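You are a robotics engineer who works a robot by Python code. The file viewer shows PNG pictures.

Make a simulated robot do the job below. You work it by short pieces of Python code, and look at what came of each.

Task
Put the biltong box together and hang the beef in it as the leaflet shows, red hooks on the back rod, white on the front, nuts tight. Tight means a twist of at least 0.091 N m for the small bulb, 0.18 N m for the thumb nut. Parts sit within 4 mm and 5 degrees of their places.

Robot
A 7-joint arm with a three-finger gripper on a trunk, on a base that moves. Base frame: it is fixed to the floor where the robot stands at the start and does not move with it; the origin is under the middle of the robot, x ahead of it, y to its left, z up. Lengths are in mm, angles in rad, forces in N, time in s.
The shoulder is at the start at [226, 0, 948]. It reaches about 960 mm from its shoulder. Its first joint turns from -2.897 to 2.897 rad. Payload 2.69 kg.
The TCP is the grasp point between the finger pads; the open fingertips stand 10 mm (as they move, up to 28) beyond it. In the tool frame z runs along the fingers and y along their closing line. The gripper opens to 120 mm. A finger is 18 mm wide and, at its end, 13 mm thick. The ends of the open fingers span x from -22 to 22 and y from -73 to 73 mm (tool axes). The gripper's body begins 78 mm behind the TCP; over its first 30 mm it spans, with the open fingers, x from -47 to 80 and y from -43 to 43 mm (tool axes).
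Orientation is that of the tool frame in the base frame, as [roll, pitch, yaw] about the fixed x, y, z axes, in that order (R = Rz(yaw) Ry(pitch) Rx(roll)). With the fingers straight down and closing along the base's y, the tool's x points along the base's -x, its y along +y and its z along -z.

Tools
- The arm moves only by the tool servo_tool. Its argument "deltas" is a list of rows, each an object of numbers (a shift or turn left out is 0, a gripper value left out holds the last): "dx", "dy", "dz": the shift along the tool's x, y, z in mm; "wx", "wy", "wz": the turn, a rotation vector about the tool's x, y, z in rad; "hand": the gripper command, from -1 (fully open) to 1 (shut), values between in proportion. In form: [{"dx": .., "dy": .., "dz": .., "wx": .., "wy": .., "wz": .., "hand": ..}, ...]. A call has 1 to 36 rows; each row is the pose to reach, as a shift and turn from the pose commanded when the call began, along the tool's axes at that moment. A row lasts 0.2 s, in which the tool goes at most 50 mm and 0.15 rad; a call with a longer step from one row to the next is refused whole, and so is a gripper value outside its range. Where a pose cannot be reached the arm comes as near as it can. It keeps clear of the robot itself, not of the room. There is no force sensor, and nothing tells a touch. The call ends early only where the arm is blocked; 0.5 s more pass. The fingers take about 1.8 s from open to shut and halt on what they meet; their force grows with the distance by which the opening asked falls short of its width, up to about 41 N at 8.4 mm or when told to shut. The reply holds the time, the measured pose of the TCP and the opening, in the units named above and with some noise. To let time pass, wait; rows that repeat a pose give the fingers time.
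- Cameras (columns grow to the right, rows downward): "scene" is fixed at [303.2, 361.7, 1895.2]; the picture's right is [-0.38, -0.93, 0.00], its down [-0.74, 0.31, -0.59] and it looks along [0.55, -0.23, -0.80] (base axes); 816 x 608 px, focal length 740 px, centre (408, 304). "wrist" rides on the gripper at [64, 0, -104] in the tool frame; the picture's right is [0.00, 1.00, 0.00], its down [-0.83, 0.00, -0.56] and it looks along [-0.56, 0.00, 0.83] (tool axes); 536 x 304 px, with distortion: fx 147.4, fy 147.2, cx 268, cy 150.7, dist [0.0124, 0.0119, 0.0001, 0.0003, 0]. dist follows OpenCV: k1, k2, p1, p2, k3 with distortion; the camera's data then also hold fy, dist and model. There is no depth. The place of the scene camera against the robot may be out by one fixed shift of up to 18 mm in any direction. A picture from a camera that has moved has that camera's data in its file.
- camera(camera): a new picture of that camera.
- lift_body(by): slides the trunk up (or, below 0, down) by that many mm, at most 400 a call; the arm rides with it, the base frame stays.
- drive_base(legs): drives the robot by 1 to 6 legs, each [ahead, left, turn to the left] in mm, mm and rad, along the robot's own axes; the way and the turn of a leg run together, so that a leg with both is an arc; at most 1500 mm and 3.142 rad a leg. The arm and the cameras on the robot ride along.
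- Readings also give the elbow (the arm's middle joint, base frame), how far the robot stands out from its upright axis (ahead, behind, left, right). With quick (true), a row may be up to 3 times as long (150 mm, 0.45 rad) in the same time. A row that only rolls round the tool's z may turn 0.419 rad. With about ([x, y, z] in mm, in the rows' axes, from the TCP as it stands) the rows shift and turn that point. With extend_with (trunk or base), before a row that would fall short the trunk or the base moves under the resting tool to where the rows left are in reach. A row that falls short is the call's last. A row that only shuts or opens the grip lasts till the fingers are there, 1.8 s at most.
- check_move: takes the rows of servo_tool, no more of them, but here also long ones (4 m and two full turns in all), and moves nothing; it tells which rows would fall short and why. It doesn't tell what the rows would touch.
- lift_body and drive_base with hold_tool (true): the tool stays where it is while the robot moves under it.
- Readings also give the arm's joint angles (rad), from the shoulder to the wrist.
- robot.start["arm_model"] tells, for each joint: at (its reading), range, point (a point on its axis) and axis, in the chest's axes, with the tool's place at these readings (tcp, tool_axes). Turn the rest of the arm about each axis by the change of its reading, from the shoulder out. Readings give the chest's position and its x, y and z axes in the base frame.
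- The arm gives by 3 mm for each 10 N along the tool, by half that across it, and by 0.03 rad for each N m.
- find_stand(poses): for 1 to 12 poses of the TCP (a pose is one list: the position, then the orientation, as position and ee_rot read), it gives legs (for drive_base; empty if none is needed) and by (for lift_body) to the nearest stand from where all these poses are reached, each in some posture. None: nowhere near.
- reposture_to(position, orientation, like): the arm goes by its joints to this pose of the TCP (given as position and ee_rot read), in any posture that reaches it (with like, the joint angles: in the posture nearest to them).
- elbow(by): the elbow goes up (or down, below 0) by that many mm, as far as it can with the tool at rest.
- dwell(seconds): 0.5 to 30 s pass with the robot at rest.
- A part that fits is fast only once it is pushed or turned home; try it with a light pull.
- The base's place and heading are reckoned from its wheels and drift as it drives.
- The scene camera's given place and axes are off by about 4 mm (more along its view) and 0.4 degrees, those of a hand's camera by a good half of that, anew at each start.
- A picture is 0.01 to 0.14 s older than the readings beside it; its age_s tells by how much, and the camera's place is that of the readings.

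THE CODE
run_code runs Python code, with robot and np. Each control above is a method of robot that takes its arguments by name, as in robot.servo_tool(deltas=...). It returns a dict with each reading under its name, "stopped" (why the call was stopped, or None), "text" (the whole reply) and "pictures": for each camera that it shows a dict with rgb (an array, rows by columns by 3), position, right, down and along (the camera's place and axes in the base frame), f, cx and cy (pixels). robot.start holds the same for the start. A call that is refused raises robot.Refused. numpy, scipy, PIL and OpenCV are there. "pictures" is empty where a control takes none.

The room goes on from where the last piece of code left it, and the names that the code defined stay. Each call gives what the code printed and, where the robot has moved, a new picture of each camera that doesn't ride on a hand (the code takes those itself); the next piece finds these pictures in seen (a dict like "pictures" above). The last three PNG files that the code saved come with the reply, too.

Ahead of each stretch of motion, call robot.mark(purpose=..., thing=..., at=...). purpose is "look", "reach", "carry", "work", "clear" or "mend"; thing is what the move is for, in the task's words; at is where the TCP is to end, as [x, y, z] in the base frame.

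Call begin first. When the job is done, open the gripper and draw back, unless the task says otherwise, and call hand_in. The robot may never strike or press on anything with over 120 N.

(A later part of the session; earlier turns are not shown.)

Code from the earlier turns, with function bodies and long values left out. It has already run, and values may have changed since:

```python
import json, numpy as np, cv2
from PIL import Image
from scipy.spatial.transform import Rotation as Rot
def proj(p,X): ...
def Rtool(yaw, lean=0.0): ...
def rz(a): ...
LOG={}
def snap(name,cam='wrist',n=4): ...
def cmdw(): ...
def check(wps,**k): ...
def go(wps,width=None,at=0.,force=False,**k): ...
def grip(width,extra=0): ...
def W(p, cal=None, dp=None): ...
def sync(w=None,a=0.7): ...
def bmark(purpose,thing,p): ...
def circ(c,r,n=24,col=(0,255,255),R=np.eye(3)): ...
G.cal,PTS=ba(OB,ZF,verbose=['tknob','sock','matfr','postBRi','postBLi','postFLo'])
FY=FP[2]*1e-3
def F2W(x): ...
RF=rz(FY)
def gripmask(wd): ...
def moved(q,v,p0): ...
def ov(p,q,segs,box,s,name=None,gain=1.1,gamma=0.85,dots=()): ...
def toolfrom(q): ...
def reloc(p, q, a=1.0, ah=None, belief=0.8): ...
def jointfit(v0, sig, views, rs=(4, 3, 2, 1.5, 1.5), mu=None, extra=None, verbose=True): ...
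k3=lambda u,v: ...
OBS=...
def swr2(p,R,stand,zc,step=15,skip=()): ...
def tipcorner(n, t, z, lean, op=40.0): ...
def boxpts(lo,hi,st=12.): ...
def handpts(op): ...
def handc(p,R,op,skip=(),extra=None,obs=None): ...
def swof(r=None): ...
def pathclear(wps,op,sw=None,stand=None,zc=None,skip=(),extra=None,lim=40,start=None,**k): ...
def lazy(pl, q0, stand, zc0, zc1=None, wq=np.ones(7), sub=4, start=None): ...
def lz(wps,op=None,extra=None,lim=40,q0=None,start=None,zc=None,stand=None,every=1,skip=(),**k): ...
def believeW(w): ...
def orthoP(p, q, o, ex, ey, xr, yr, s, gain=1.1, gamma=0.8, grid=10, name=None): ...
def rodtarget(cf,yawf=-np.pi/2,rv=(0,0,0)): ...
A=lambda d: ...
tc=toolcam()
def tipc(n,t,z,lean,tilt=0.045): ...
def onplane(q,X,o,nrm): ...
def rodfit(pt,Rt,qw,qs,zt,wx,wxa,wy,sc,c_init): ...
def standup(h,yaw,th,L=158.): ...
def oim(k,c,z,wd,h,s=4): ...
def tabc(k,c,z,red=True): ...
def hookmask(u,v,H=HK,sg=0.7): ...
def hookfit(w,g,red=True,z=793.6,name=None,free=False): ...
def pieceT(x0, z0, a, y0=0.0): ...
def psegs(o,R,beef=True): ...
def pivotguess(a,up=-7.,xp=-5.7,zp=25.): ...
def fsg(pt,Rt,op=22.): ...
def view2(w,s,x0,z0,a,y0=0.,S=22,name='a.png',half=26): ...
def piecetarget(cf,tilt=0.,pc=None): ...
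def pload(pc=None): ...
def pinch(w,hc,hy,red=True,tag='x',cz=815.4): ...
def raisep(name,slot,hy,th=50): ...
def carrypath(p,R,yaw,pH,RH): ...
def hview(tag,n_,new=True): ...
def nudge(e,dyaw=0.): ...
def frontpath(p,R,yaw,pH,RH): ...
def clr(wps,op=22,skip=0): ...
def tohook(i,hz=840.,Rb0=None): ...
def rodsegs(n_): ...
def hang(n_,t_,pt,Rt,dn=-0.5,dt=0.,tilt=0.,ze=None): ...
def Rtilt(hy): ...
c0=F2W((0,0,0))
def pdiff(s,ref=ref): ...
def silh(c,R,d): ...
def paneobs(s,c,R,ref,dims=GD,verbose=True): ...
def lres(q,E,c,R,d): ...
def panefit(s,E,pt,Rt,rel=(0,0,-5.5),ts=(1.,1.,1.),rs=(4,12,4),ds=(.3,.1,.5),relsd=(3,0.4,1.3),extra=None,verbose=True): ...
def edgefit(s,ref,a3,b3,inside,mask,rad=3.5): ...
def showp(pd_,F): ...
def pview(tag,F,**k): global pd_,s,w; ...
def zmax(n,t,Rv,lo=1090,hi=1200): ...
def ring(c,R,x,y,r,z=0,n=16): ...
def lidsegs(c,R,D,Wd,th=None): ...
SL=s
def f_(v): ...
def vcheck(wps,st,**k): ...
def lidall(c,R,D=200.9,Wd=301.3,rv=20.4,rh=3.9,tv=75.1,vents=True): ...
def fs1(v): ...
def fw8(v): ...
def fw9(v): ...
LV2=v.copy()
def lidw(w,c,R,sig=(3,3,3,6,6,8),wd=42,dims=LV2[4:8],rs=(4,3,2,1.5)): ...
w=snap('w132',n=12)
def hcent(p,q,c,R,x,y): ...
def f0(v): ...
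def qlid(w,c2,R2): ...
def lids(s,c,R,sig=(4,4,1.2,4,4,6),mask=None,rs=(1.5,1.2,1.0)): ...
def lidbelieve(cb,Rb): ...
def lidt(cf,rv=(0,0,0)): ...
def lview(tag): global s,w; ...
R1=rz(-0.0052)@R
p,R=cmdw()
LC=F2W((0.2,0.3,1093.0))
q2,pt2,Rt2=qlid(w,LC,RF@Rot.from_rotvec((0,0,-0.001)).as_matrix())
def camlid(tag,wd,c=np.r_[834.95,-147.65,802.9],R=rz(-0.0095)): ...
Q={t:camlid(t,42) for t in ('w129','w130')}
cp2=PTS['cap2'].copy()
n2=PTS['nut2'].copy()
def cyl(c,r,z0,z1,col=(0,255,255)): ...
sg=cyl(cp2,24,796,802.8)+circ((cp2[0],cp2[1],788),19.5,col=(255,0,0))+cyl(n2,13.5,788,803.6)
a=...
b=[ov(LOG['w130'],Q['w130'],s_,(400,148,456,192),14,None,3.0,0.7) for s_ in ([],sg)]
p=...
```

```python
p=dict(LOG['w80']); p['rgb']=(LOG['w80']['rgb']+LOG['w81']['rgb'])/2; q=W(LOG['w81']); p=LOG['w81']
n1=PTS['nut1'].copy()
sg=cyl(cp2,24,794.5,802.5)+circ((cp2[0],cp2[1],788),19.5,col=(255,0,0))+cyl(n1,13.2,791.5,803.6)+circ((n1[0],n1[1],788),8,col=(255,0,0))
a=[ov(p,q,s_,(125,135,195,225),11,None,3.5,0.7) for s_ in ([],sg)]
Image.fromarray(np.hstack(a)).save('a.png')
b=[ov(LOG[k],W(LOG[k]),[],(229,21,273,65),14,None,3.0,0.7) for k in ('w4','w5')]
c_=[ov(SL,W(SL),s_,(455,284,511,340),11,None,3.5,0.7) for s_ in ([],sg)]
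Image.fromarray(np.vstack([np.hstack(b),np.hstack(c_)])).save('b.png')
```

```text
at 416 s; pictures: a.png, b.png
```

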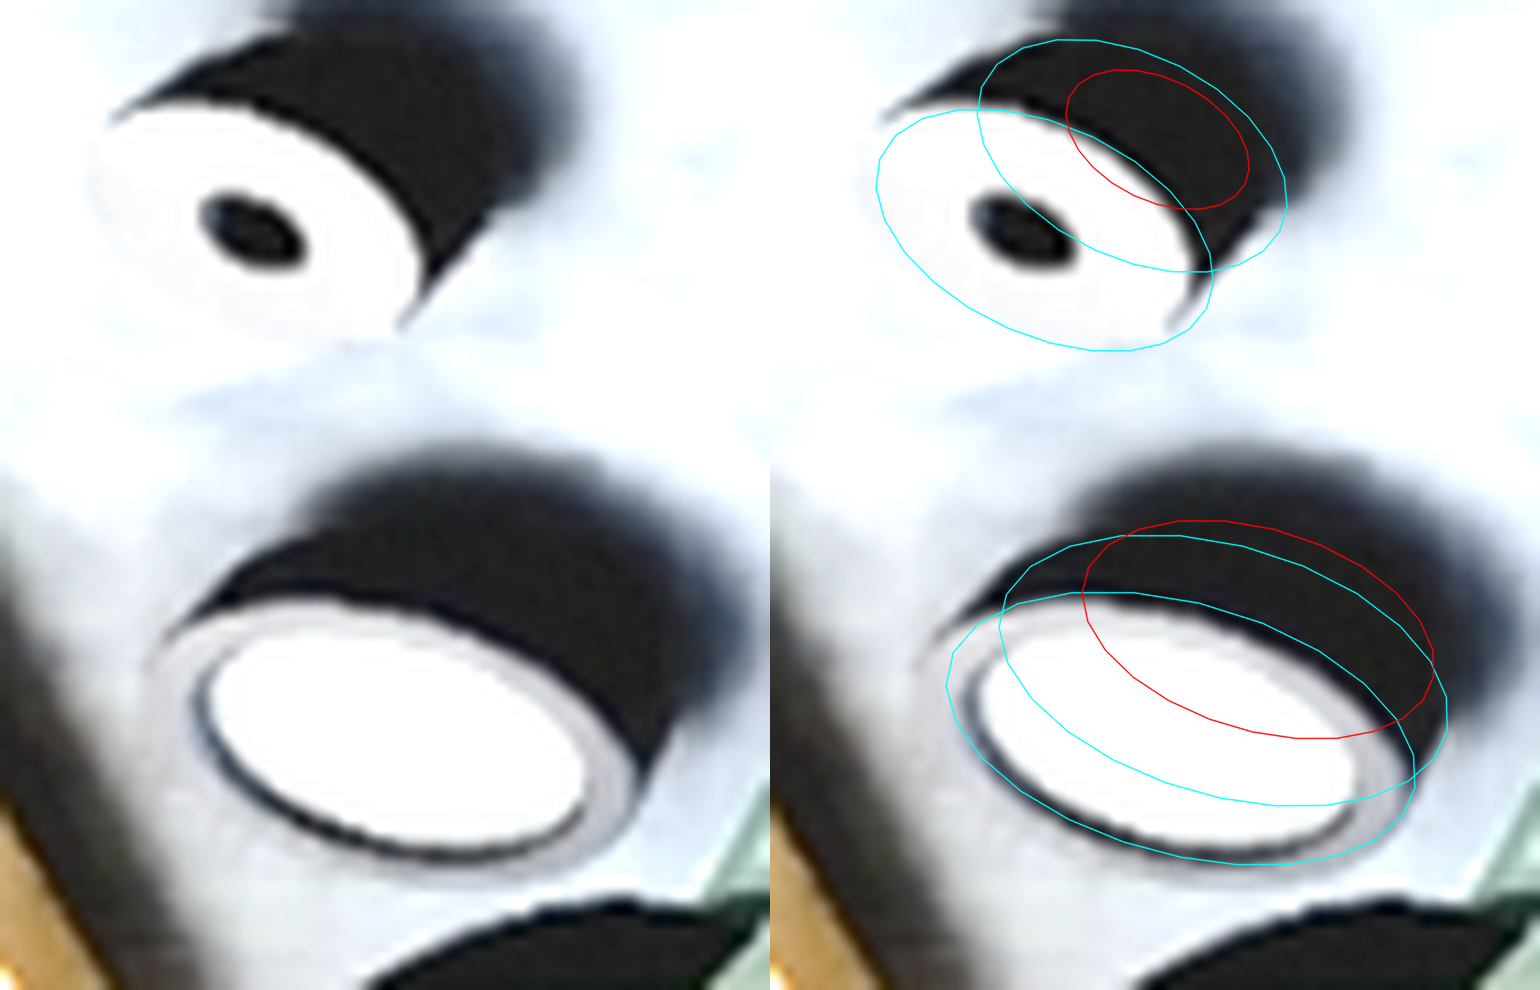

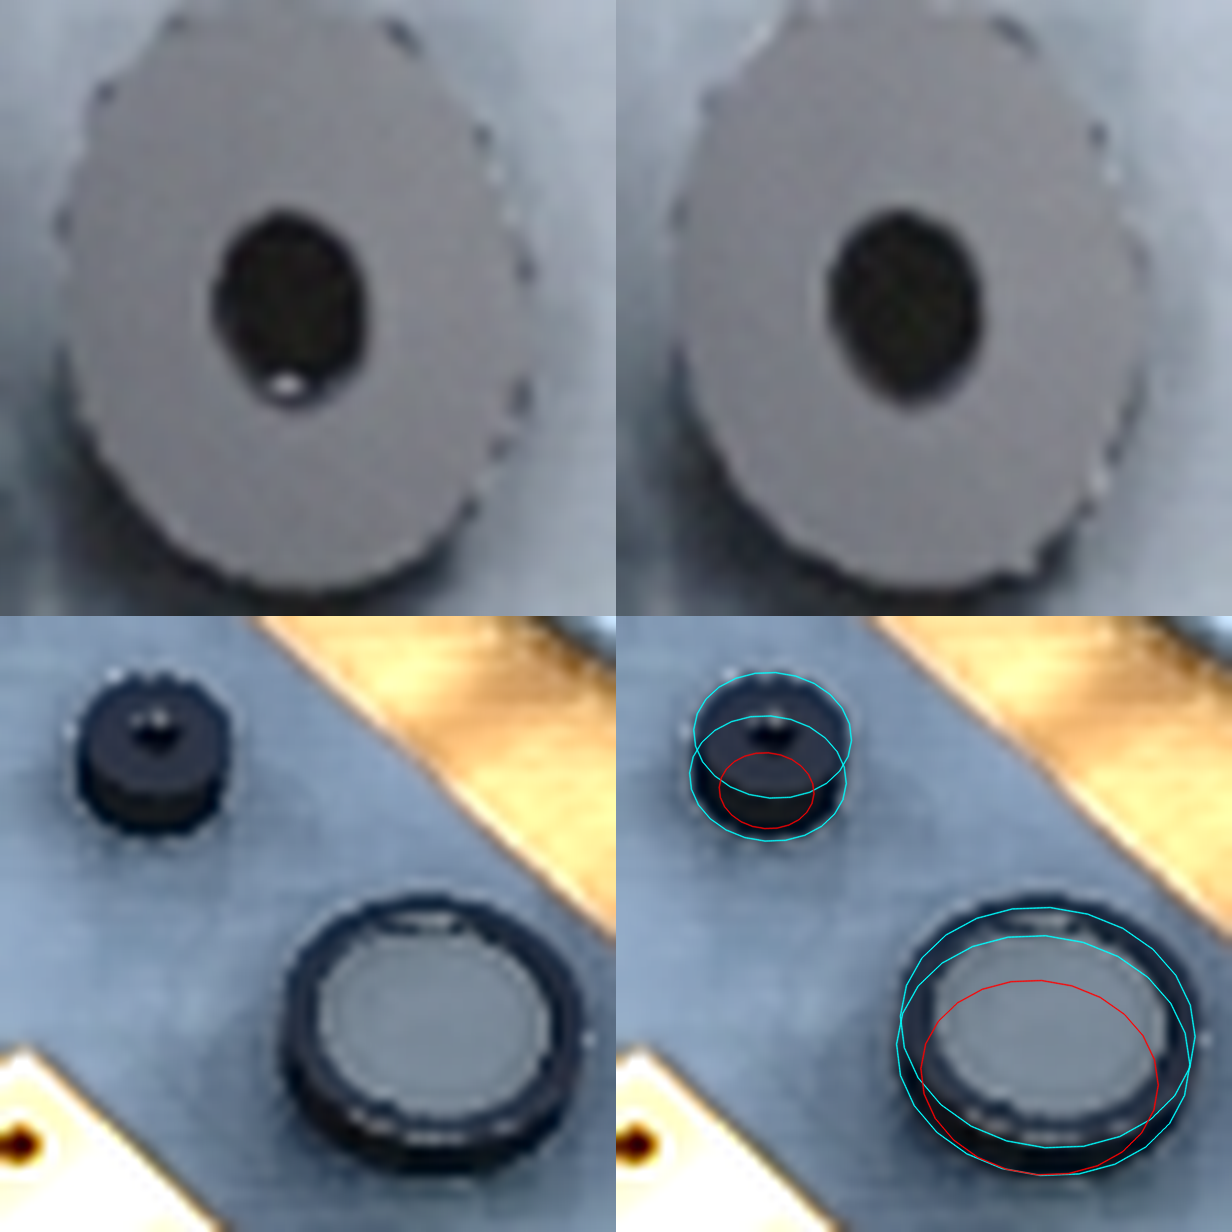

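```python
OBS['frame']=(OBS['frame'][0],OBS['frame'][1],(-101,-151,786),(101,151,1093)); OBS['knob']=(OBS['frame'][0],OBS['frame'][1],(-14,-14,1093),(14,14,1118))
p,R=cmdw(); RV=Rtool(-0.01,0); cp2=np.array([895.3,-353.8,804.])
wps=[(p+[0,0,27],R,0.6),((950,120,1160),RV),((925,-30,1150),RV),((900,-290,980),RV),((cp2[0],cp2[1]+3,885),RV),((cp2[0],cp2[1],848),RV,0.5)]
O=lz(wps,44,every=2,lim=30,blend=20); print(check(wps,blend=20))
bmark('clear','lid',p+[0,0,27]); grip(42)
bmark('reach','first vent cap',(cp2[0],cp2[1],824.5))
r=go(wps,width=64,at=2.5,blend=20)
w=snap('w136',n=12); sync(w,0.6); s=snap('s136','scene',16)
ov(w,W(w),cyl(cp2,25,794.5,804)+circ((cp2[0],cp2[1],802.5),19.5,col=(255,0,0)),(208,60,328,170),10,'a.png',2.0,0.7)
```

```text
u0.94 [ 962.  192. 1150.] sw78 el[ 799.  -99. 1244.] m0.01 q7=1.2  || frame:28thumb knob:6thumb
u2.01 [ 950.  119. 1159.] sw80 el[ 779. -163. 1245.] m0.02 q7=1.1  || knob:28thumb
u2.51 [ 937.   44. 1155.] sw83 el[ 753. -225. 1234.] m0.04 q7=1.1  || 
u3.00 [ 925.  -31. 1148.] sw88 el[ 720. -277. 1216.] m0.01 q7=1.0  || 
u3.25 [ 919.  -95. 1107.] sw92 el[ 690. -323. 1181.] m0.02 q7=0.9  || 
u3.49 [ 913. -159. 1066.] sw96 el[ 655. -358. 1143.] m0.02 q7=0.8  || 
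u3.74 [ 907. -222. 1024.] sw99 el[ 619. -382. 1108.] m0.03 q7=0.6  || 
u3.98 [ 900. -285.  982.] sw101 el[ 586. -396. 1077.] m0.05 q7=0.5  || 
u4.64 [ 897. -329.  920.] sw102 el[ 562. -403. 1040.] m0.12 q7=0.3  || 
u5.49 [ 895. -352.  867.] sw102 el[ 549. -404. 1013.] m0.18 q7=0.3  || 
u6.00 [ 895. -354.  848.] sw102 el[ 546. -403. 1004.] m0.21 q7=0.3  || 
(22, 'every row is in reach')
t=416.9 stop=None TCP(w)=[ 962.2  195.4 1127.2] zax=[ 0.003 -0.005 -1.   ] yaw=-0.013 grip=41.7 q=[ 0.101  2.122 -1.335  1.346 -1.063  1.885  1.204] elbow(w)=[ 807. -104. 1235.] chestz=1038 base=[276.4, 92.5, 0.092]
t=421.6 stop=None TCP(w)=[ 896.4 -354.5  846.6] zax=[ 0.001 -0.003 -1.   ] yaw=-0.011 grip=63.5 q=[ 1.386  1.663 -1.527  1.827 -1.471  1.588  0.253] elbow(w)=[ 538. -408. 1074.] chestz=1037 base=[276.4, 92.5, 0.092]
   meas-cmd [ 1.1 -0.7 -1.4] [-0.003 -0.001 -0.001]
   read-cmd [ 1.1 -0.7 -1.4]  cam-cmd [ 0.4 -0.5 -1.6] [-0.    -0.002 -0.001]
at 422 s; pictures: scene, a.png
```

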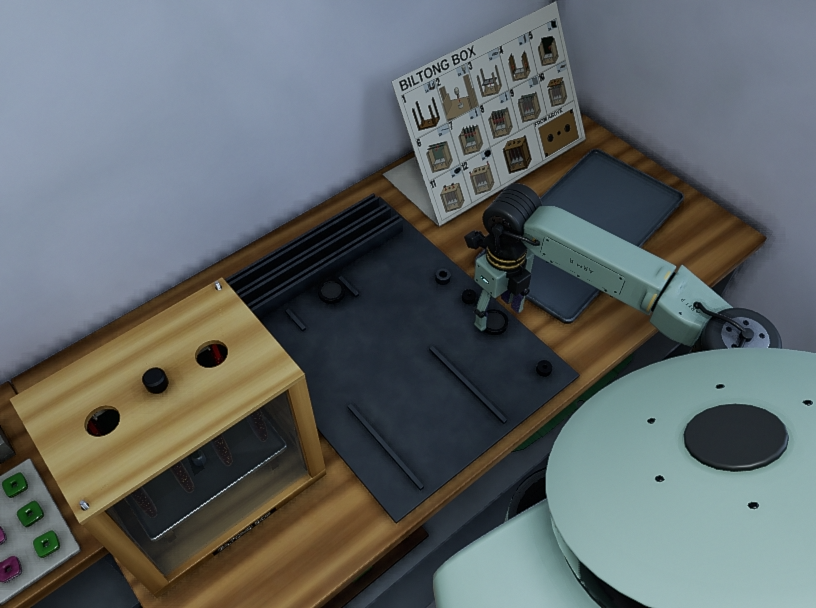

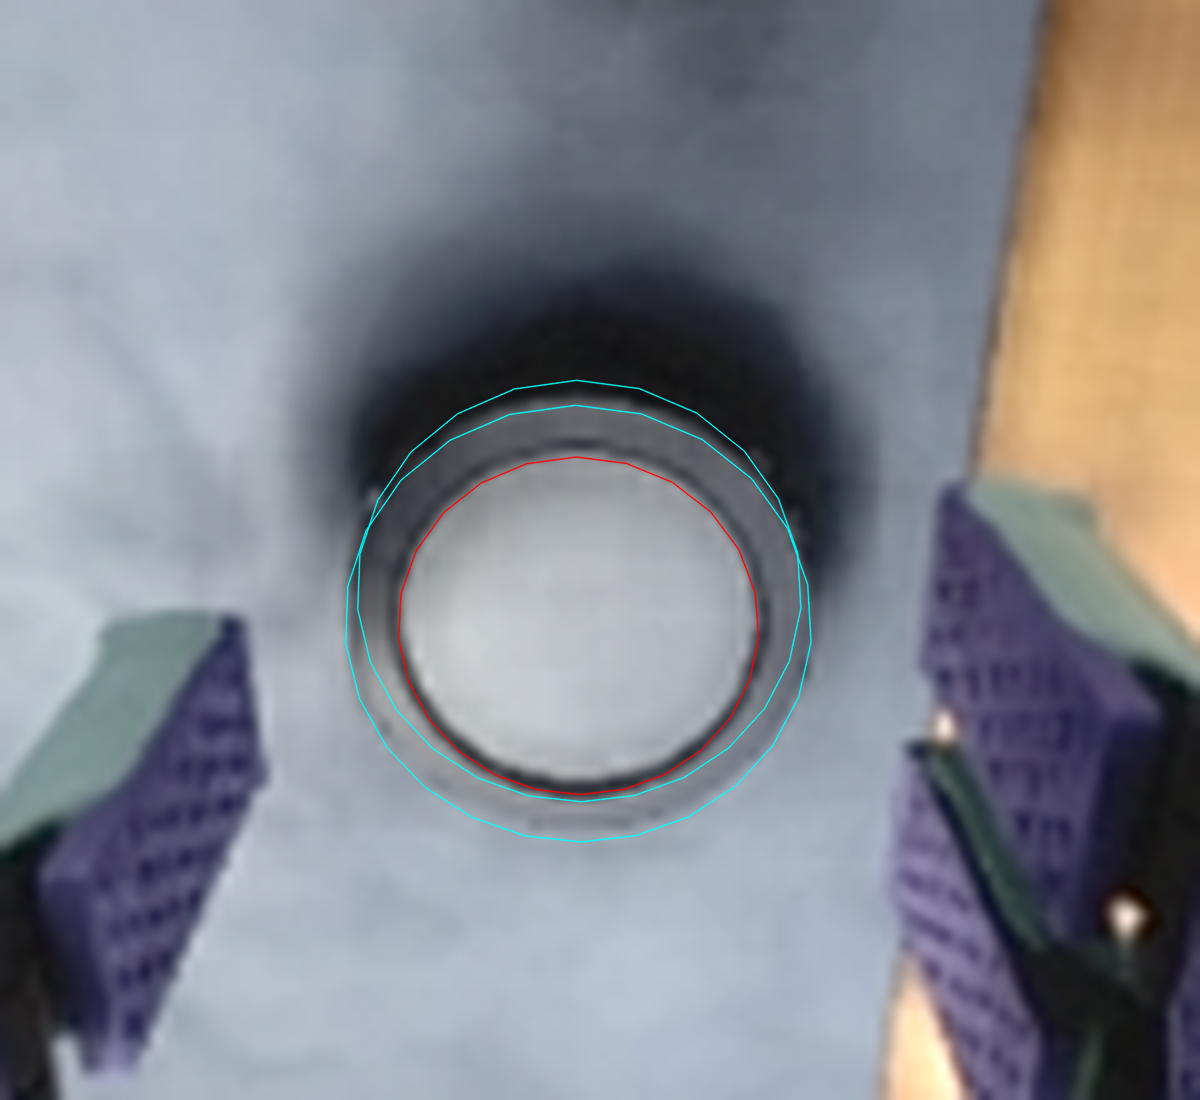

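```python
def discfit(w,c,r=19.2,sig=(3,3,0.05,0.5),wd=60,R=np.eye(3),name=None,rs=(3,2,1.2,1.0),q=None):
    q=q or W(w); f=lambda v:(q,ring(c+v[:3],R,0,0,r+v[3],n=20),[])
    v=jointfit(np.zeros(4),sig,[(w,f,gripmask(wd),0.3)],rs=rs); c2=c+v[:3]; pt,Rt=toolfrom(q); print('disc',c2.round(2),'r %.2f'%(r+v[3]),'in tool',(Rt.T@(c2-pt)).round(2))
    if name:
        u=proj(q,c2).round().astype(int); ov(w,q,[(a,b,(255,0,0)) for a,b in f(v)[1]],(u[0]-50,u[1]-45,u[0]+50,u[1]+45),10,name,2.0,0.7)
    return c2,r+v[3]
cc,rr=discfit(w,np.array([896.5,-353.8,802.]))
believeW(w); pg=np.r_[cc[:2],825.3]
r=go([(pg+[0,0,10],RV),(pg,RV,0.6)],v=10,blend=3)
w=snap('w137',n=10); cc2,_=discfit(w,cc,rr,(3,3,1,0.05),63)
r=grip(43)
w=snap('w138',n=12); sync(w,0.4); cc3,_=discfit(w,cc2,rr,(3,3,1.5,0.05),49,name='a.png')
```

```text
v [-0.16 -0.06 -0.   -0.14]
sd [0.09 0.08 0.05 0.06]
[(20, np.float64(0.08))]
disc [ 896.34 -353.86  802.  ] r 19.06 in tool [ 0.52 -0.48 44.36]
t=423.0 stop=None TCP(w)=[ 895.3 -353.6  826.6] zax=[ 0.003 -0.003 -1.   ] yaw=-0.011 grip=63.5 q=[ 1.388  1.639 -1.56   1.836 -1.503  1.56   0.258] elbow(w)=[ 537. -408. 1058.] chestz=1037 base=[276.4, 92.5, 0.092]
   meas-cmd [-1.   0.3  1.3] [-0.003 -0.003 -0.001]
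v [-0.61  0.05  1.37  0.02]
sd [0.21 0.07 0.43 0.05]
[(26, np.float64(0.09))]
disc [ 895.73 -353.82  803.37] r 19.08 in tool [ 0.92  0.45 23.88]
t=424.2 stop=None TCP(w)=[ 895.3 -353.6  826.5] zax=[ 0.003 -0.003 -1.   ] yaw=-0.011 grip=49.1 q=[ 1.388  1.639 -1.56   1.836 -1.504  1.56   0.258] elbow(w)=[ 537. -408. 1058.] chestz=1037 base=[276.4, 92.5, 0.092]
   read-cmd [-1.   0.3  1.2]  cam-cmd [-1.7  0.4  1.8] [ 0.001 -0.004 -0.001]
v [ 0.21 -0.22  0.53  0.  ]
sd [0.22 0.08 0.47 0.05]
[(26, np.float64(0.11))]
disc [ 895.93 -354.03  803.9 ] r 19.06 in tool [ 1.16  0.59 23.24]
at 424 s; pictures: scene, a.png
```

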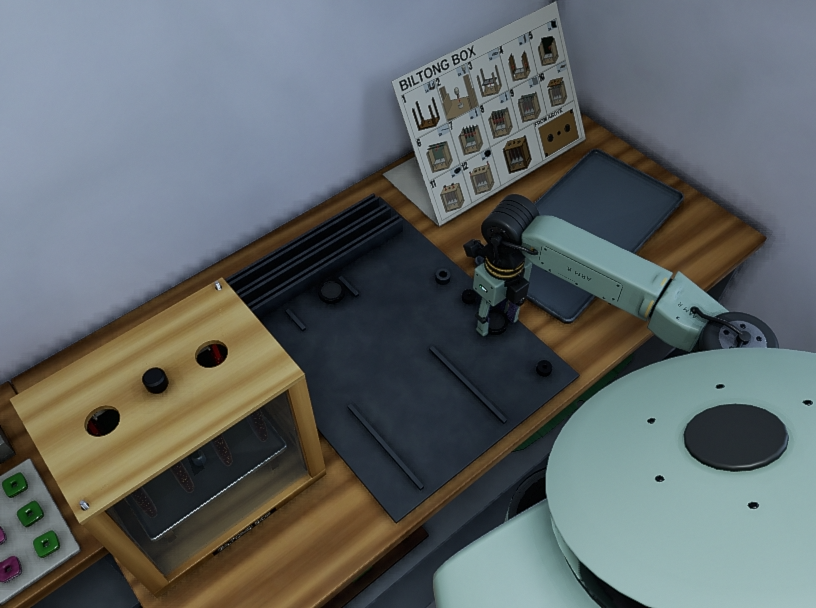

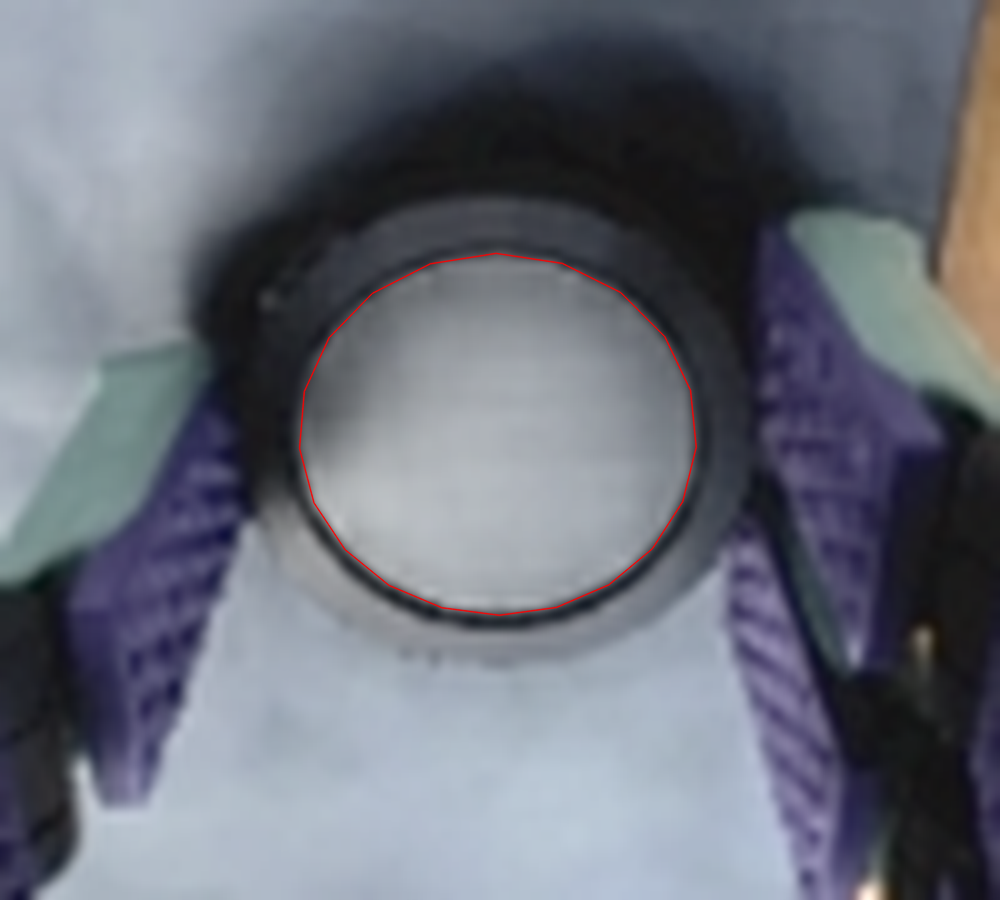

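```python
CO=np.array([0.6,0.6,24.5]); RC=Rtool(FY,0); CP=boxpts((-25,-25,22),(25,25,39),10)
VL=F2W((0.2,75.5,1093.)); VR=F2W((0.2,-74.9,1093.))
def capt(V,h): return V+[0,0,h+14.5]-RC@CO      # h: spigot's underside above the lid
p,R=cmdw(); pH=capt(VL,6.)
wps=[(p+[0,0,25],R,0.6),((898,-280,1000),RC),((895,-60,1155),RC),((895,150,1160),RC),((925,255,1158),RC),(pH+[-3,-1,8],RC,0.7),(pH,RC,0.4)]
O=lz(wps,49,CP,every=2,lim=30,blend=22); print(check(wps,blend=22))
bmark('carry','first vent cap',capt(VL,-6.5))
r=go(wps,blend=22)
w=snap('w139',n=12); s=snap('s139','scene',16); sync(w,0.5)
def lidcam(w,wd,sig=(3,3,2,4,4,6),extra_boxes=(),vents=(1,-1),cm=None,rs=(4,3,2,1.5)):
    q=W(w); R=RF@rz(-0.001); S=lidsegs(LC,R,LV2[4]-0.3,LV2[5]-0.4)
    for sg in vents: S+=ring(LC,R,0,sg*75.2,LV2[6],n=20)
    mk_=gripmask(wd)
    if cm is not None:
        P=np.array([[cm[0]*np.cos(a),cm[0]*np.sin(a),z] for a in np.linspace(0,6.28,24) for z in cm[1:]]); m2=np.zeros((304,536),np.uint8); cv2.fillConvexPoly(m2,cv2.convexHull(proj(tc,P).round().astype(np.int32)),1); mk_=mk_|(cv2.dilate(m2,np.ones((5,5),np.uint8))>0)
    f=lambda v:(moved(q,v,q['position']),S,[(LC,R,(-14,-14,0.2),(14,14,25))]+list(extra_boxes))
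    v=jointfit(np.zeros(6),sig,[(w,f,mk_,0.3)],rs=rs); q2=f(v)[0]; pt,Rt=toolfrom(q2)
    print('tool (frame)',(RF.T@(pt-c0)).round(2),'tilt',(Rot.from_matrix(Rt@cmdw()[1].T).as_rotvec()*1e3).round(1),'-cmd',(pt-cmdw()[0]).round(1))
    return q2,pt,Rt,S
q2,pt,Rt,S=lidcam(w,49,cm=(26,20,39))
cc,_=discfit(w,pt+Rt@CO,19.06,(3,3,0.05,0.3),49,q=q2); print('cap-vent',(cc-VL).round(2))
ov(w,q2,[(a,b,(255,0,0)) for a,b in S],(100,0,536,220),3.6,'a.png')
ov(s,W(s),cyl(pt+Rt@[0.6,0.6,28],24.7,(pt+Rt@[0,0,32.5])[2],(pt+Rt@[0,0,23])[2])+circ(pt+Rt@[0.6,0.6,39],19.5,col=(255,0,0))+circ(VL,20.4,col=(255,255,0)),(55,370,145,450),12,'b.png',1.5,0.7)
```

```text
u0.96 [ 896. -352.  849.] sw87 el[ 538. -404. 1074.] m0.42 q7=0.3  || 
u1.46 [ 897. -319.  920.] sw86 el[ 546. -397. 1111.] m0.34 q7=0.3  || 
u1.94 [ 898. -284.  991.] sw85 el[ 559. -385. 1149.] m0.26 q7=0.4  || 
u2.26 [ 897. -223. 1040.] sw83 el[ 579. -369. 1182.] m0.21 q7=0.5  || 
u2.55 [ 896. -159. 1085.] sw80 el[ 604. -344. 1216.] m0.11 q7=0.7  || 
u2.84 [ 895.  -95. 1130.] sw75 el[ 629. -310. 1250.] m0.00 q7=0.8  || 
u3.18 [ 895.  -23. 1156.] sw69 el[ 656. -269. 1278.] m-0.10 q7=0.9  || 
u3.55 [ 895.   56. 1158.] sw63 el[ 685. -222. 1297.] m-0.18 q7=1.0  || frame:25load
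u3.93 [ 895.  135. 1160.] sw58 el[ 712. -165. 1309.] m-0.24 q7=1.1  || frame:27load
u4.58 [ 912.  211. 1159.] sw57 el[ 746.  -97. 1303.] m-0.23 q7=1.2  || frame:26load knob:11load
u5.63 [ 947.  264. 1150.] sw60 el[ 773.  -35. 1281.] m-0.16 q7=1.1  || frame:18load knob:16fing
u7.00 [ 964.  271. 1138.] sw60 el[ 781.  -25. 1271.] m-0.13 q7=1.1  || frame:6load knob:22fing
(24, 'every row is in reach')
t=429.3 stop=None TCP(w)=[ 961.4  270.  1138.6] zax=[-0.002  0.003 -1.   ] yaw=-0.011 grip=49.1 q=[-0.155  2.122 -1.407  1.115 -1.114  1.934  1.213] elbow(w)=[ 817.  -28. 1232.] chestz=1038 base=[276.4, 92.5, 0.092]
   meas-cmd [-2.2 -0.7  0.6] [0.003 0.002 0.002]
   read-cmd [-2.2 -0.7  0.6]  cam-cmd [-2.  -0.8  0.8] [ 0.002  0.002 -0.002]
v [ 1.21  1.67 -0.16 -3.01 -1.23  1.77]
sd [0.34 0.27 0.17 0.98 1.2  1.23]
[(148, np.float64(0.11))]
tool (frame) [  -1.1    76.54 1138.59] tilt [-2.1 -0.1  0.1] -cmd [0.4 0.8 0.2]
v [-0.08  0.04  0.    0.14]
sd [0.07 0.07 0.05 0.05]
[(26, np.float64(0.09))]
disc [ 963.38  270.53 1114.09] r 19.20 in tool [ 0.52  0.56 24.5 ]
cap-vent [-0.79  0.46 21.09]
at 429 s; pictures: scene, a.png, b.png
```

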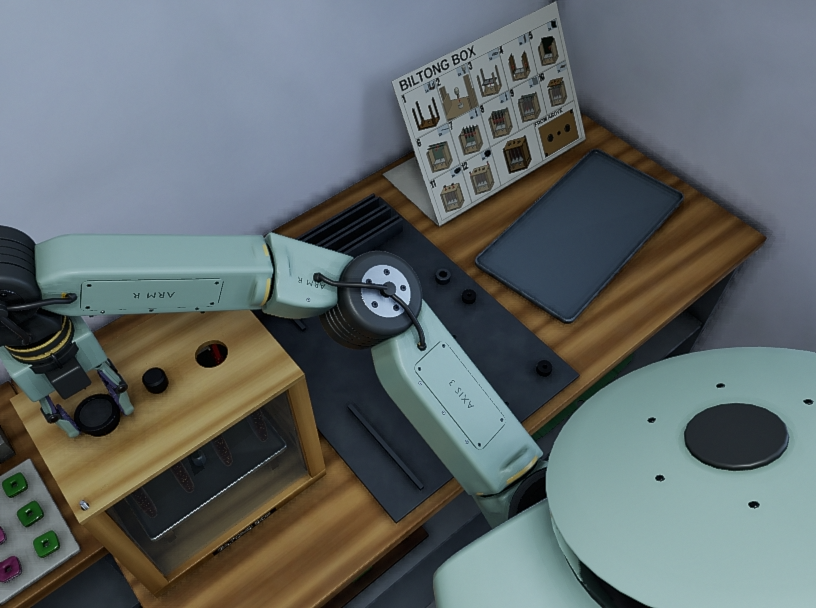

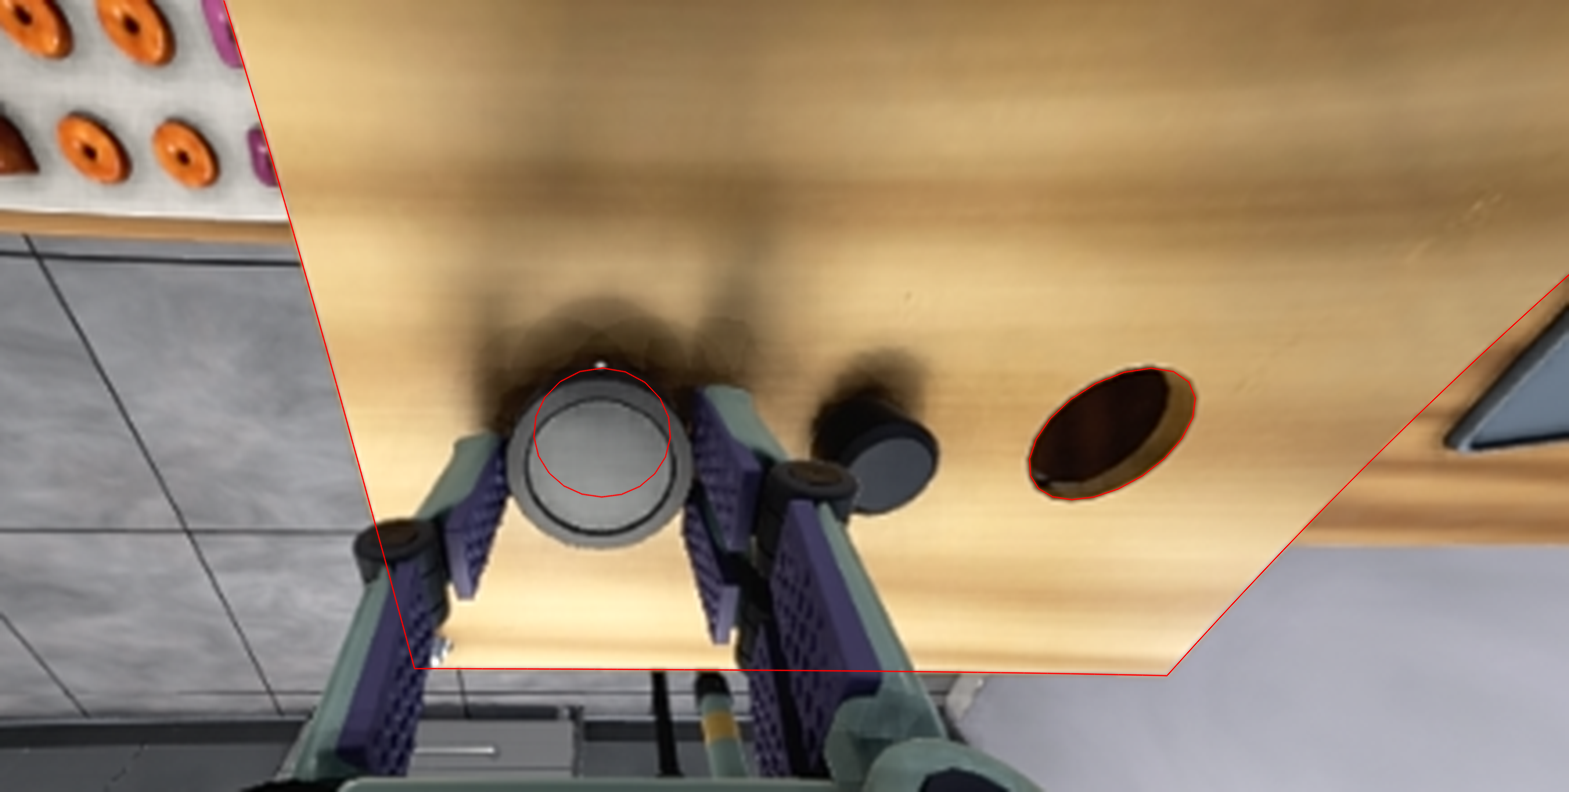

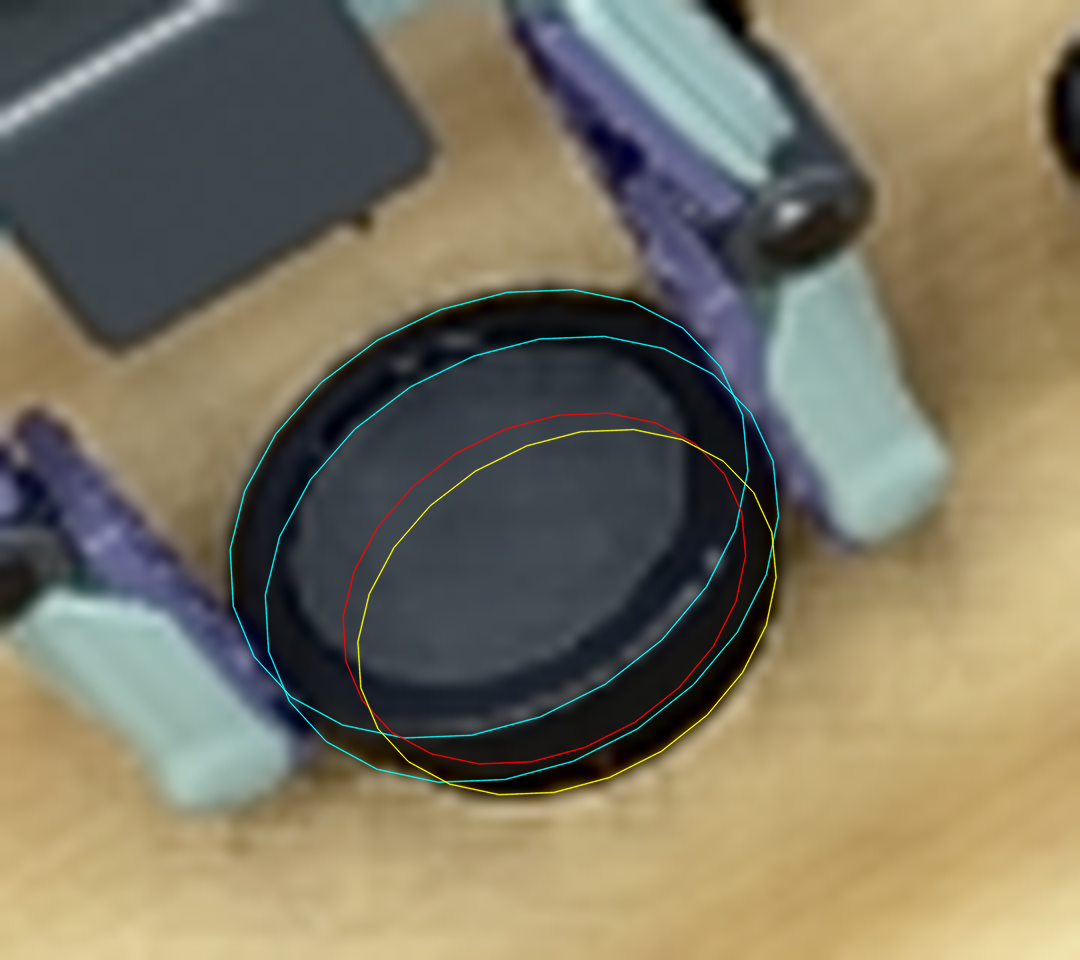

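```python
CO=np.array([0.8,0.56,24.0])
def capview(tag,V):
    global w,s
    w=snap('w'+tag,n=12); s=snap('s'+tag,'scene',16); q2,pt,Rt,S=lidcam(w,49,cm=(26,20,39))
    cc,_=discfit(w,pt+Rt@CO,19.15,(3,3,0.3,0.3),49,q=q2); print('cap-vent',(cc-V).round(2))
    u=proj(W(s),V+[0,0,10]).round().astype(int); bx=(u[0]-35,u[1]-35,u[0]+35,u[1]+30)
    Image.fromarray(np.hstack([ov(s,W(s),sg,bx,12,None,1.7,0.7) for sg in ([],cyl(V,24.7,1093,1102.5))])).save('b.png')
    return q2,pt,Rt,cc
p,R=cmdw()
r=go([(p+[0.4,-0.5,-4.5],R),(p+[0.4,-0.5,-14.6],R,0.7)],v=4.,blend=0)
q2,pt,Rt,cc=capview('140',VL)
```

```text
t=430.8 stop=None TCP(w)=[ 961.9  269.4 1126.1] zax=[ 0.001  0.003 -1.   ] yaw=-0.012 grip=49.1 q=[-0.138  2.108 -1.408  1.157 -1.119  1.909  1.227] elbow(w)=[ 817.  -32. 1225.] chestz=1038 base=[276.4, 92.5, 0.092]
   meas-cmd [-1.  -0.4  2.3] [ 0.001 -0.002  0.001]
v [ 1.41  1.86 -0.53 -1.6  -0.84  0.42]
sd [0.37 0.25 0.14 0.86 1.28 1.43]
[(146, np.float64(0.1))]
tool (frame) [  -0.93   76.19 1126.02] tilt [-2.1 -3.3  0.5] -cmd [0.1 1.  2.3]
v [-0.05 -0.   -0.01 -0.04]
sd [0.16 0.07 0.3  0.07]
[(26, np.float64(0.11))]
disc [ 963.86  270.18 1102.02] r 19.11 in tool [ 0.75  0.56 24.01]
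cap-vent [-0.32  0.11  9.02]
at 431 s; pictures: scene, b.png
```

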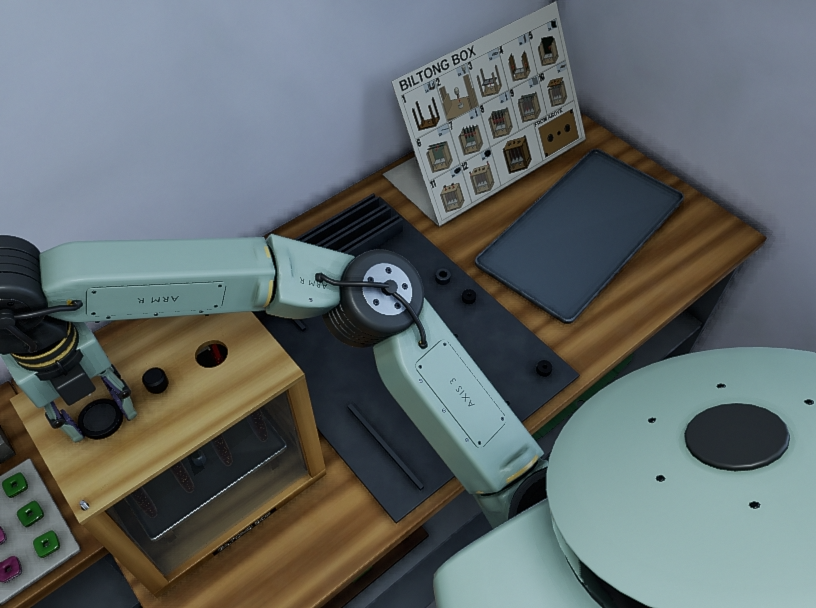

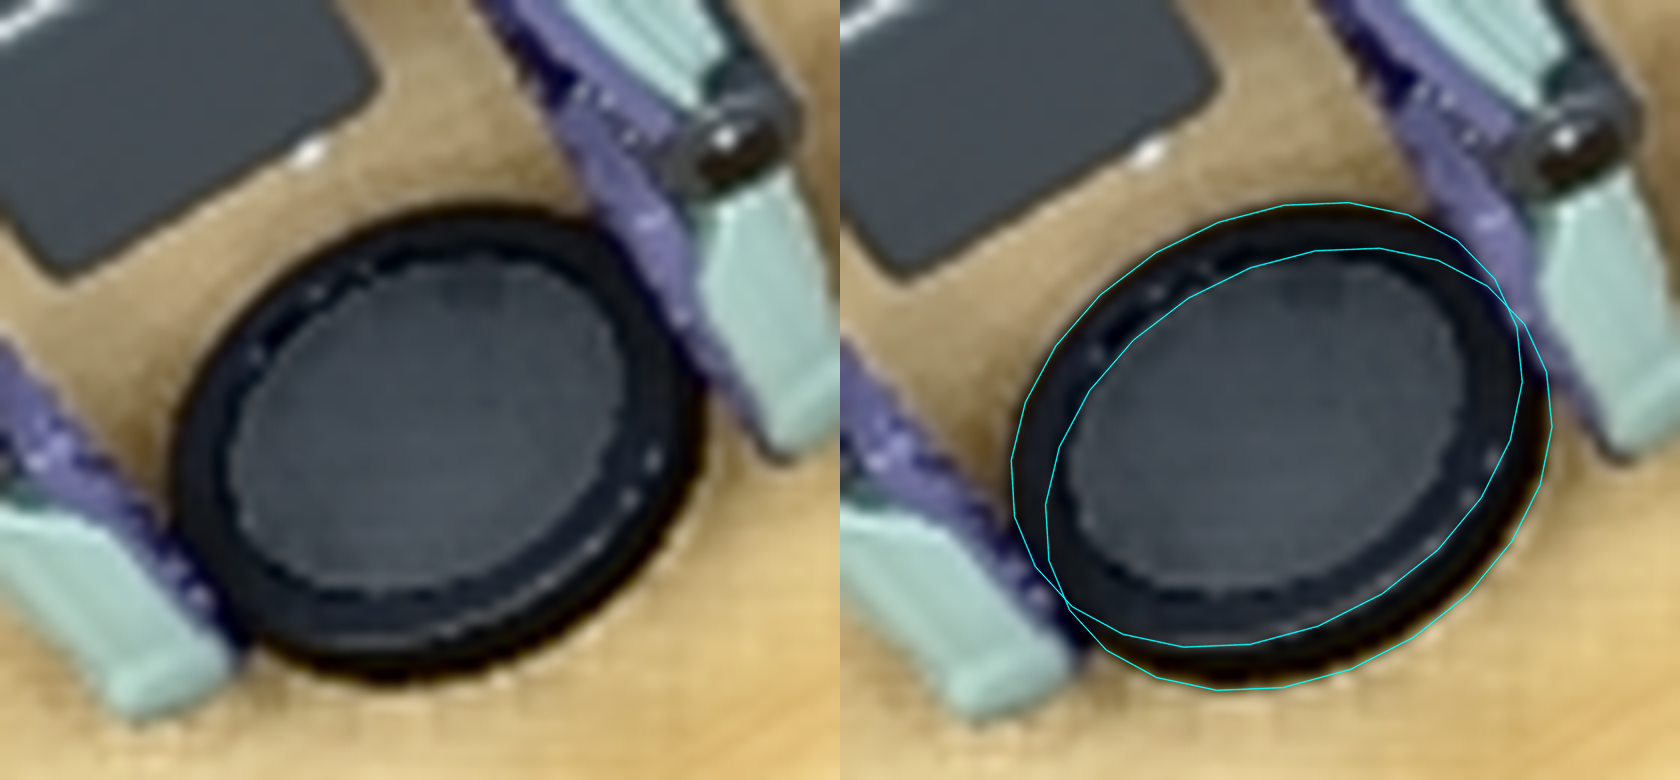

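```python
p,R=cmdw(); bmark('work','first vent cap',p+[0,0,-1])
r=go([(p+[0,0,-4.0],R)],v=2.5,blend=0)
s0_=s; q2,pt,Rt,cc=capview('141',VL)
```

```text
t=431.7 stop=None TCP(w)=[ 961.7  269.5 1126.1] zax=[ 0.006  0.001 -1.   ] yaw=-0.012 grip=49.1 q=[-0.138  2.108 -1.41   1.161 -1.121  1.906  1.23 ] elbow(w)=[ 817.  -32. 1225.] chestz=1038 base=[276.5, 92.5, 0.092]
   meas-cmd [-1.2 -0.3  6.3] [-0.001 -0.007  0.001]
v [ 1.5   0.76 -0.01 -3.11 -2.39  0.76]
sd [0.38 0.25 0.14 0.88 1.31 1.45]
[(147, np.float64(0.11))]
tool (frame) [  -1.03   76.09 1126.05] tilt [-1.5 -7.7  0.3] -cmd [0.  0.9 6.3]
v [-0.04 -0.04 -0.01 -0.04]
sd [0.16 0.07 0.3  0.07]
[(26, np.float64(0.1))]
disc [ 963.87  270.06 1102.06] r 19.11 in tool [ 0.76  0.6  24.01]
cap-vent [-0.31 -0.01  9.06]
at 432 s; pictures: scene, b.png
```

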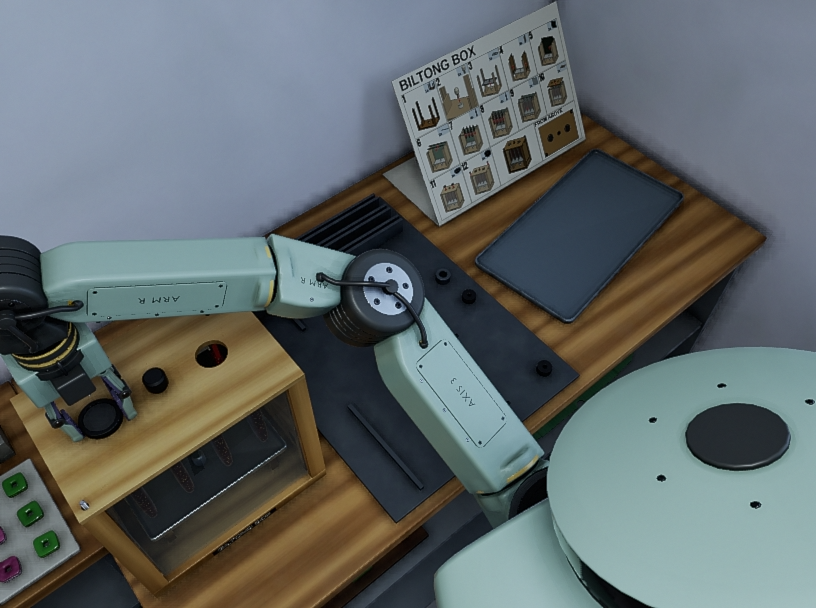

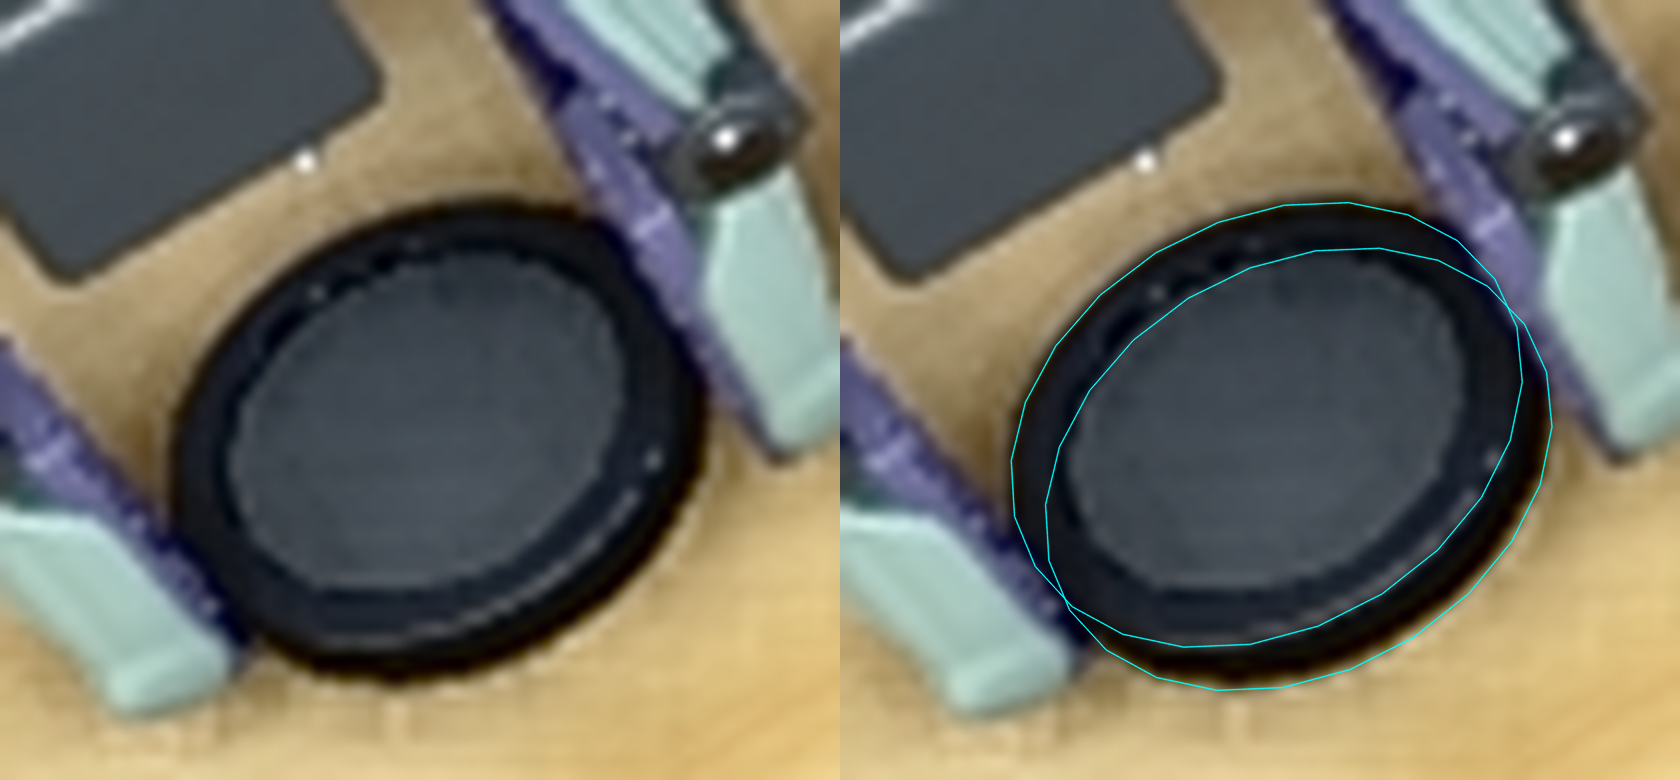

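```python
p,R=cmdw()
r=go([(p+[0,0,8.6],R)],v=4.,blend=0)
s1_=s; w=snap('w142',n=12); s=snap('s142','scene',16); q2,pt,Rt,S=lidcam(w,49,cm=(26,20,39),sig=(3,3,3,8,8,6)); print('kin',toolfrom(W(w))[0])
cc,_=discfit(w,pt+Rt@CO,19.15,(3,3,0.3,0.3),49,q=q2); print('cap-vent',(cc-VL).round(2))
pd_,_=pdiff(s,s1_['rgb']); ov(pd_,W(s),[],(0,270,330,540),4,'a.png',1,1)
```

```text
t=433.0 stop=None TCP(w)=[ 963.2  270.5 1129.3] zax=[-0.003  0.008 -1.   ] yaw=-0.013 grip=49.1 q=[-0.138  2.11  -1.405  1.152 -1.115  1.909  1.225] elbow(w)=[ 817.  -34. 1228.] chestz=1038 base=[276.4, 92.5, 0.092]
   meas-cmd [0.3 0.7 0.9] [ 0.006  0.002 -0.   ]
v [ 0.36  1.65 -3.18 -9.64 -0.9   1.22]
sd [0.38 0.25 0.14 0.87 1.32 1.46]
[(146, np.float64(0.1))]
tool (frame) [  -0.93   76.21 1126.05] tilt [-3.9 -2.   1.3] -cmd [ 0.1  1.  -2.3]
kin [ 962.605  270.226 1129.303]
v [-0.06 -0.01 -0.01 -0.04]
sd [0.16 0.07 0.3  0.07]
[(26, np.float64(0.11))]
disc [ 963.81  270.15 1102.05] r 19.11 in tool [ 0.74  0.57 24.01]
cap-vent [-0.36  0.08  9.05]
at 433 s; pictures: scene, a.png
```

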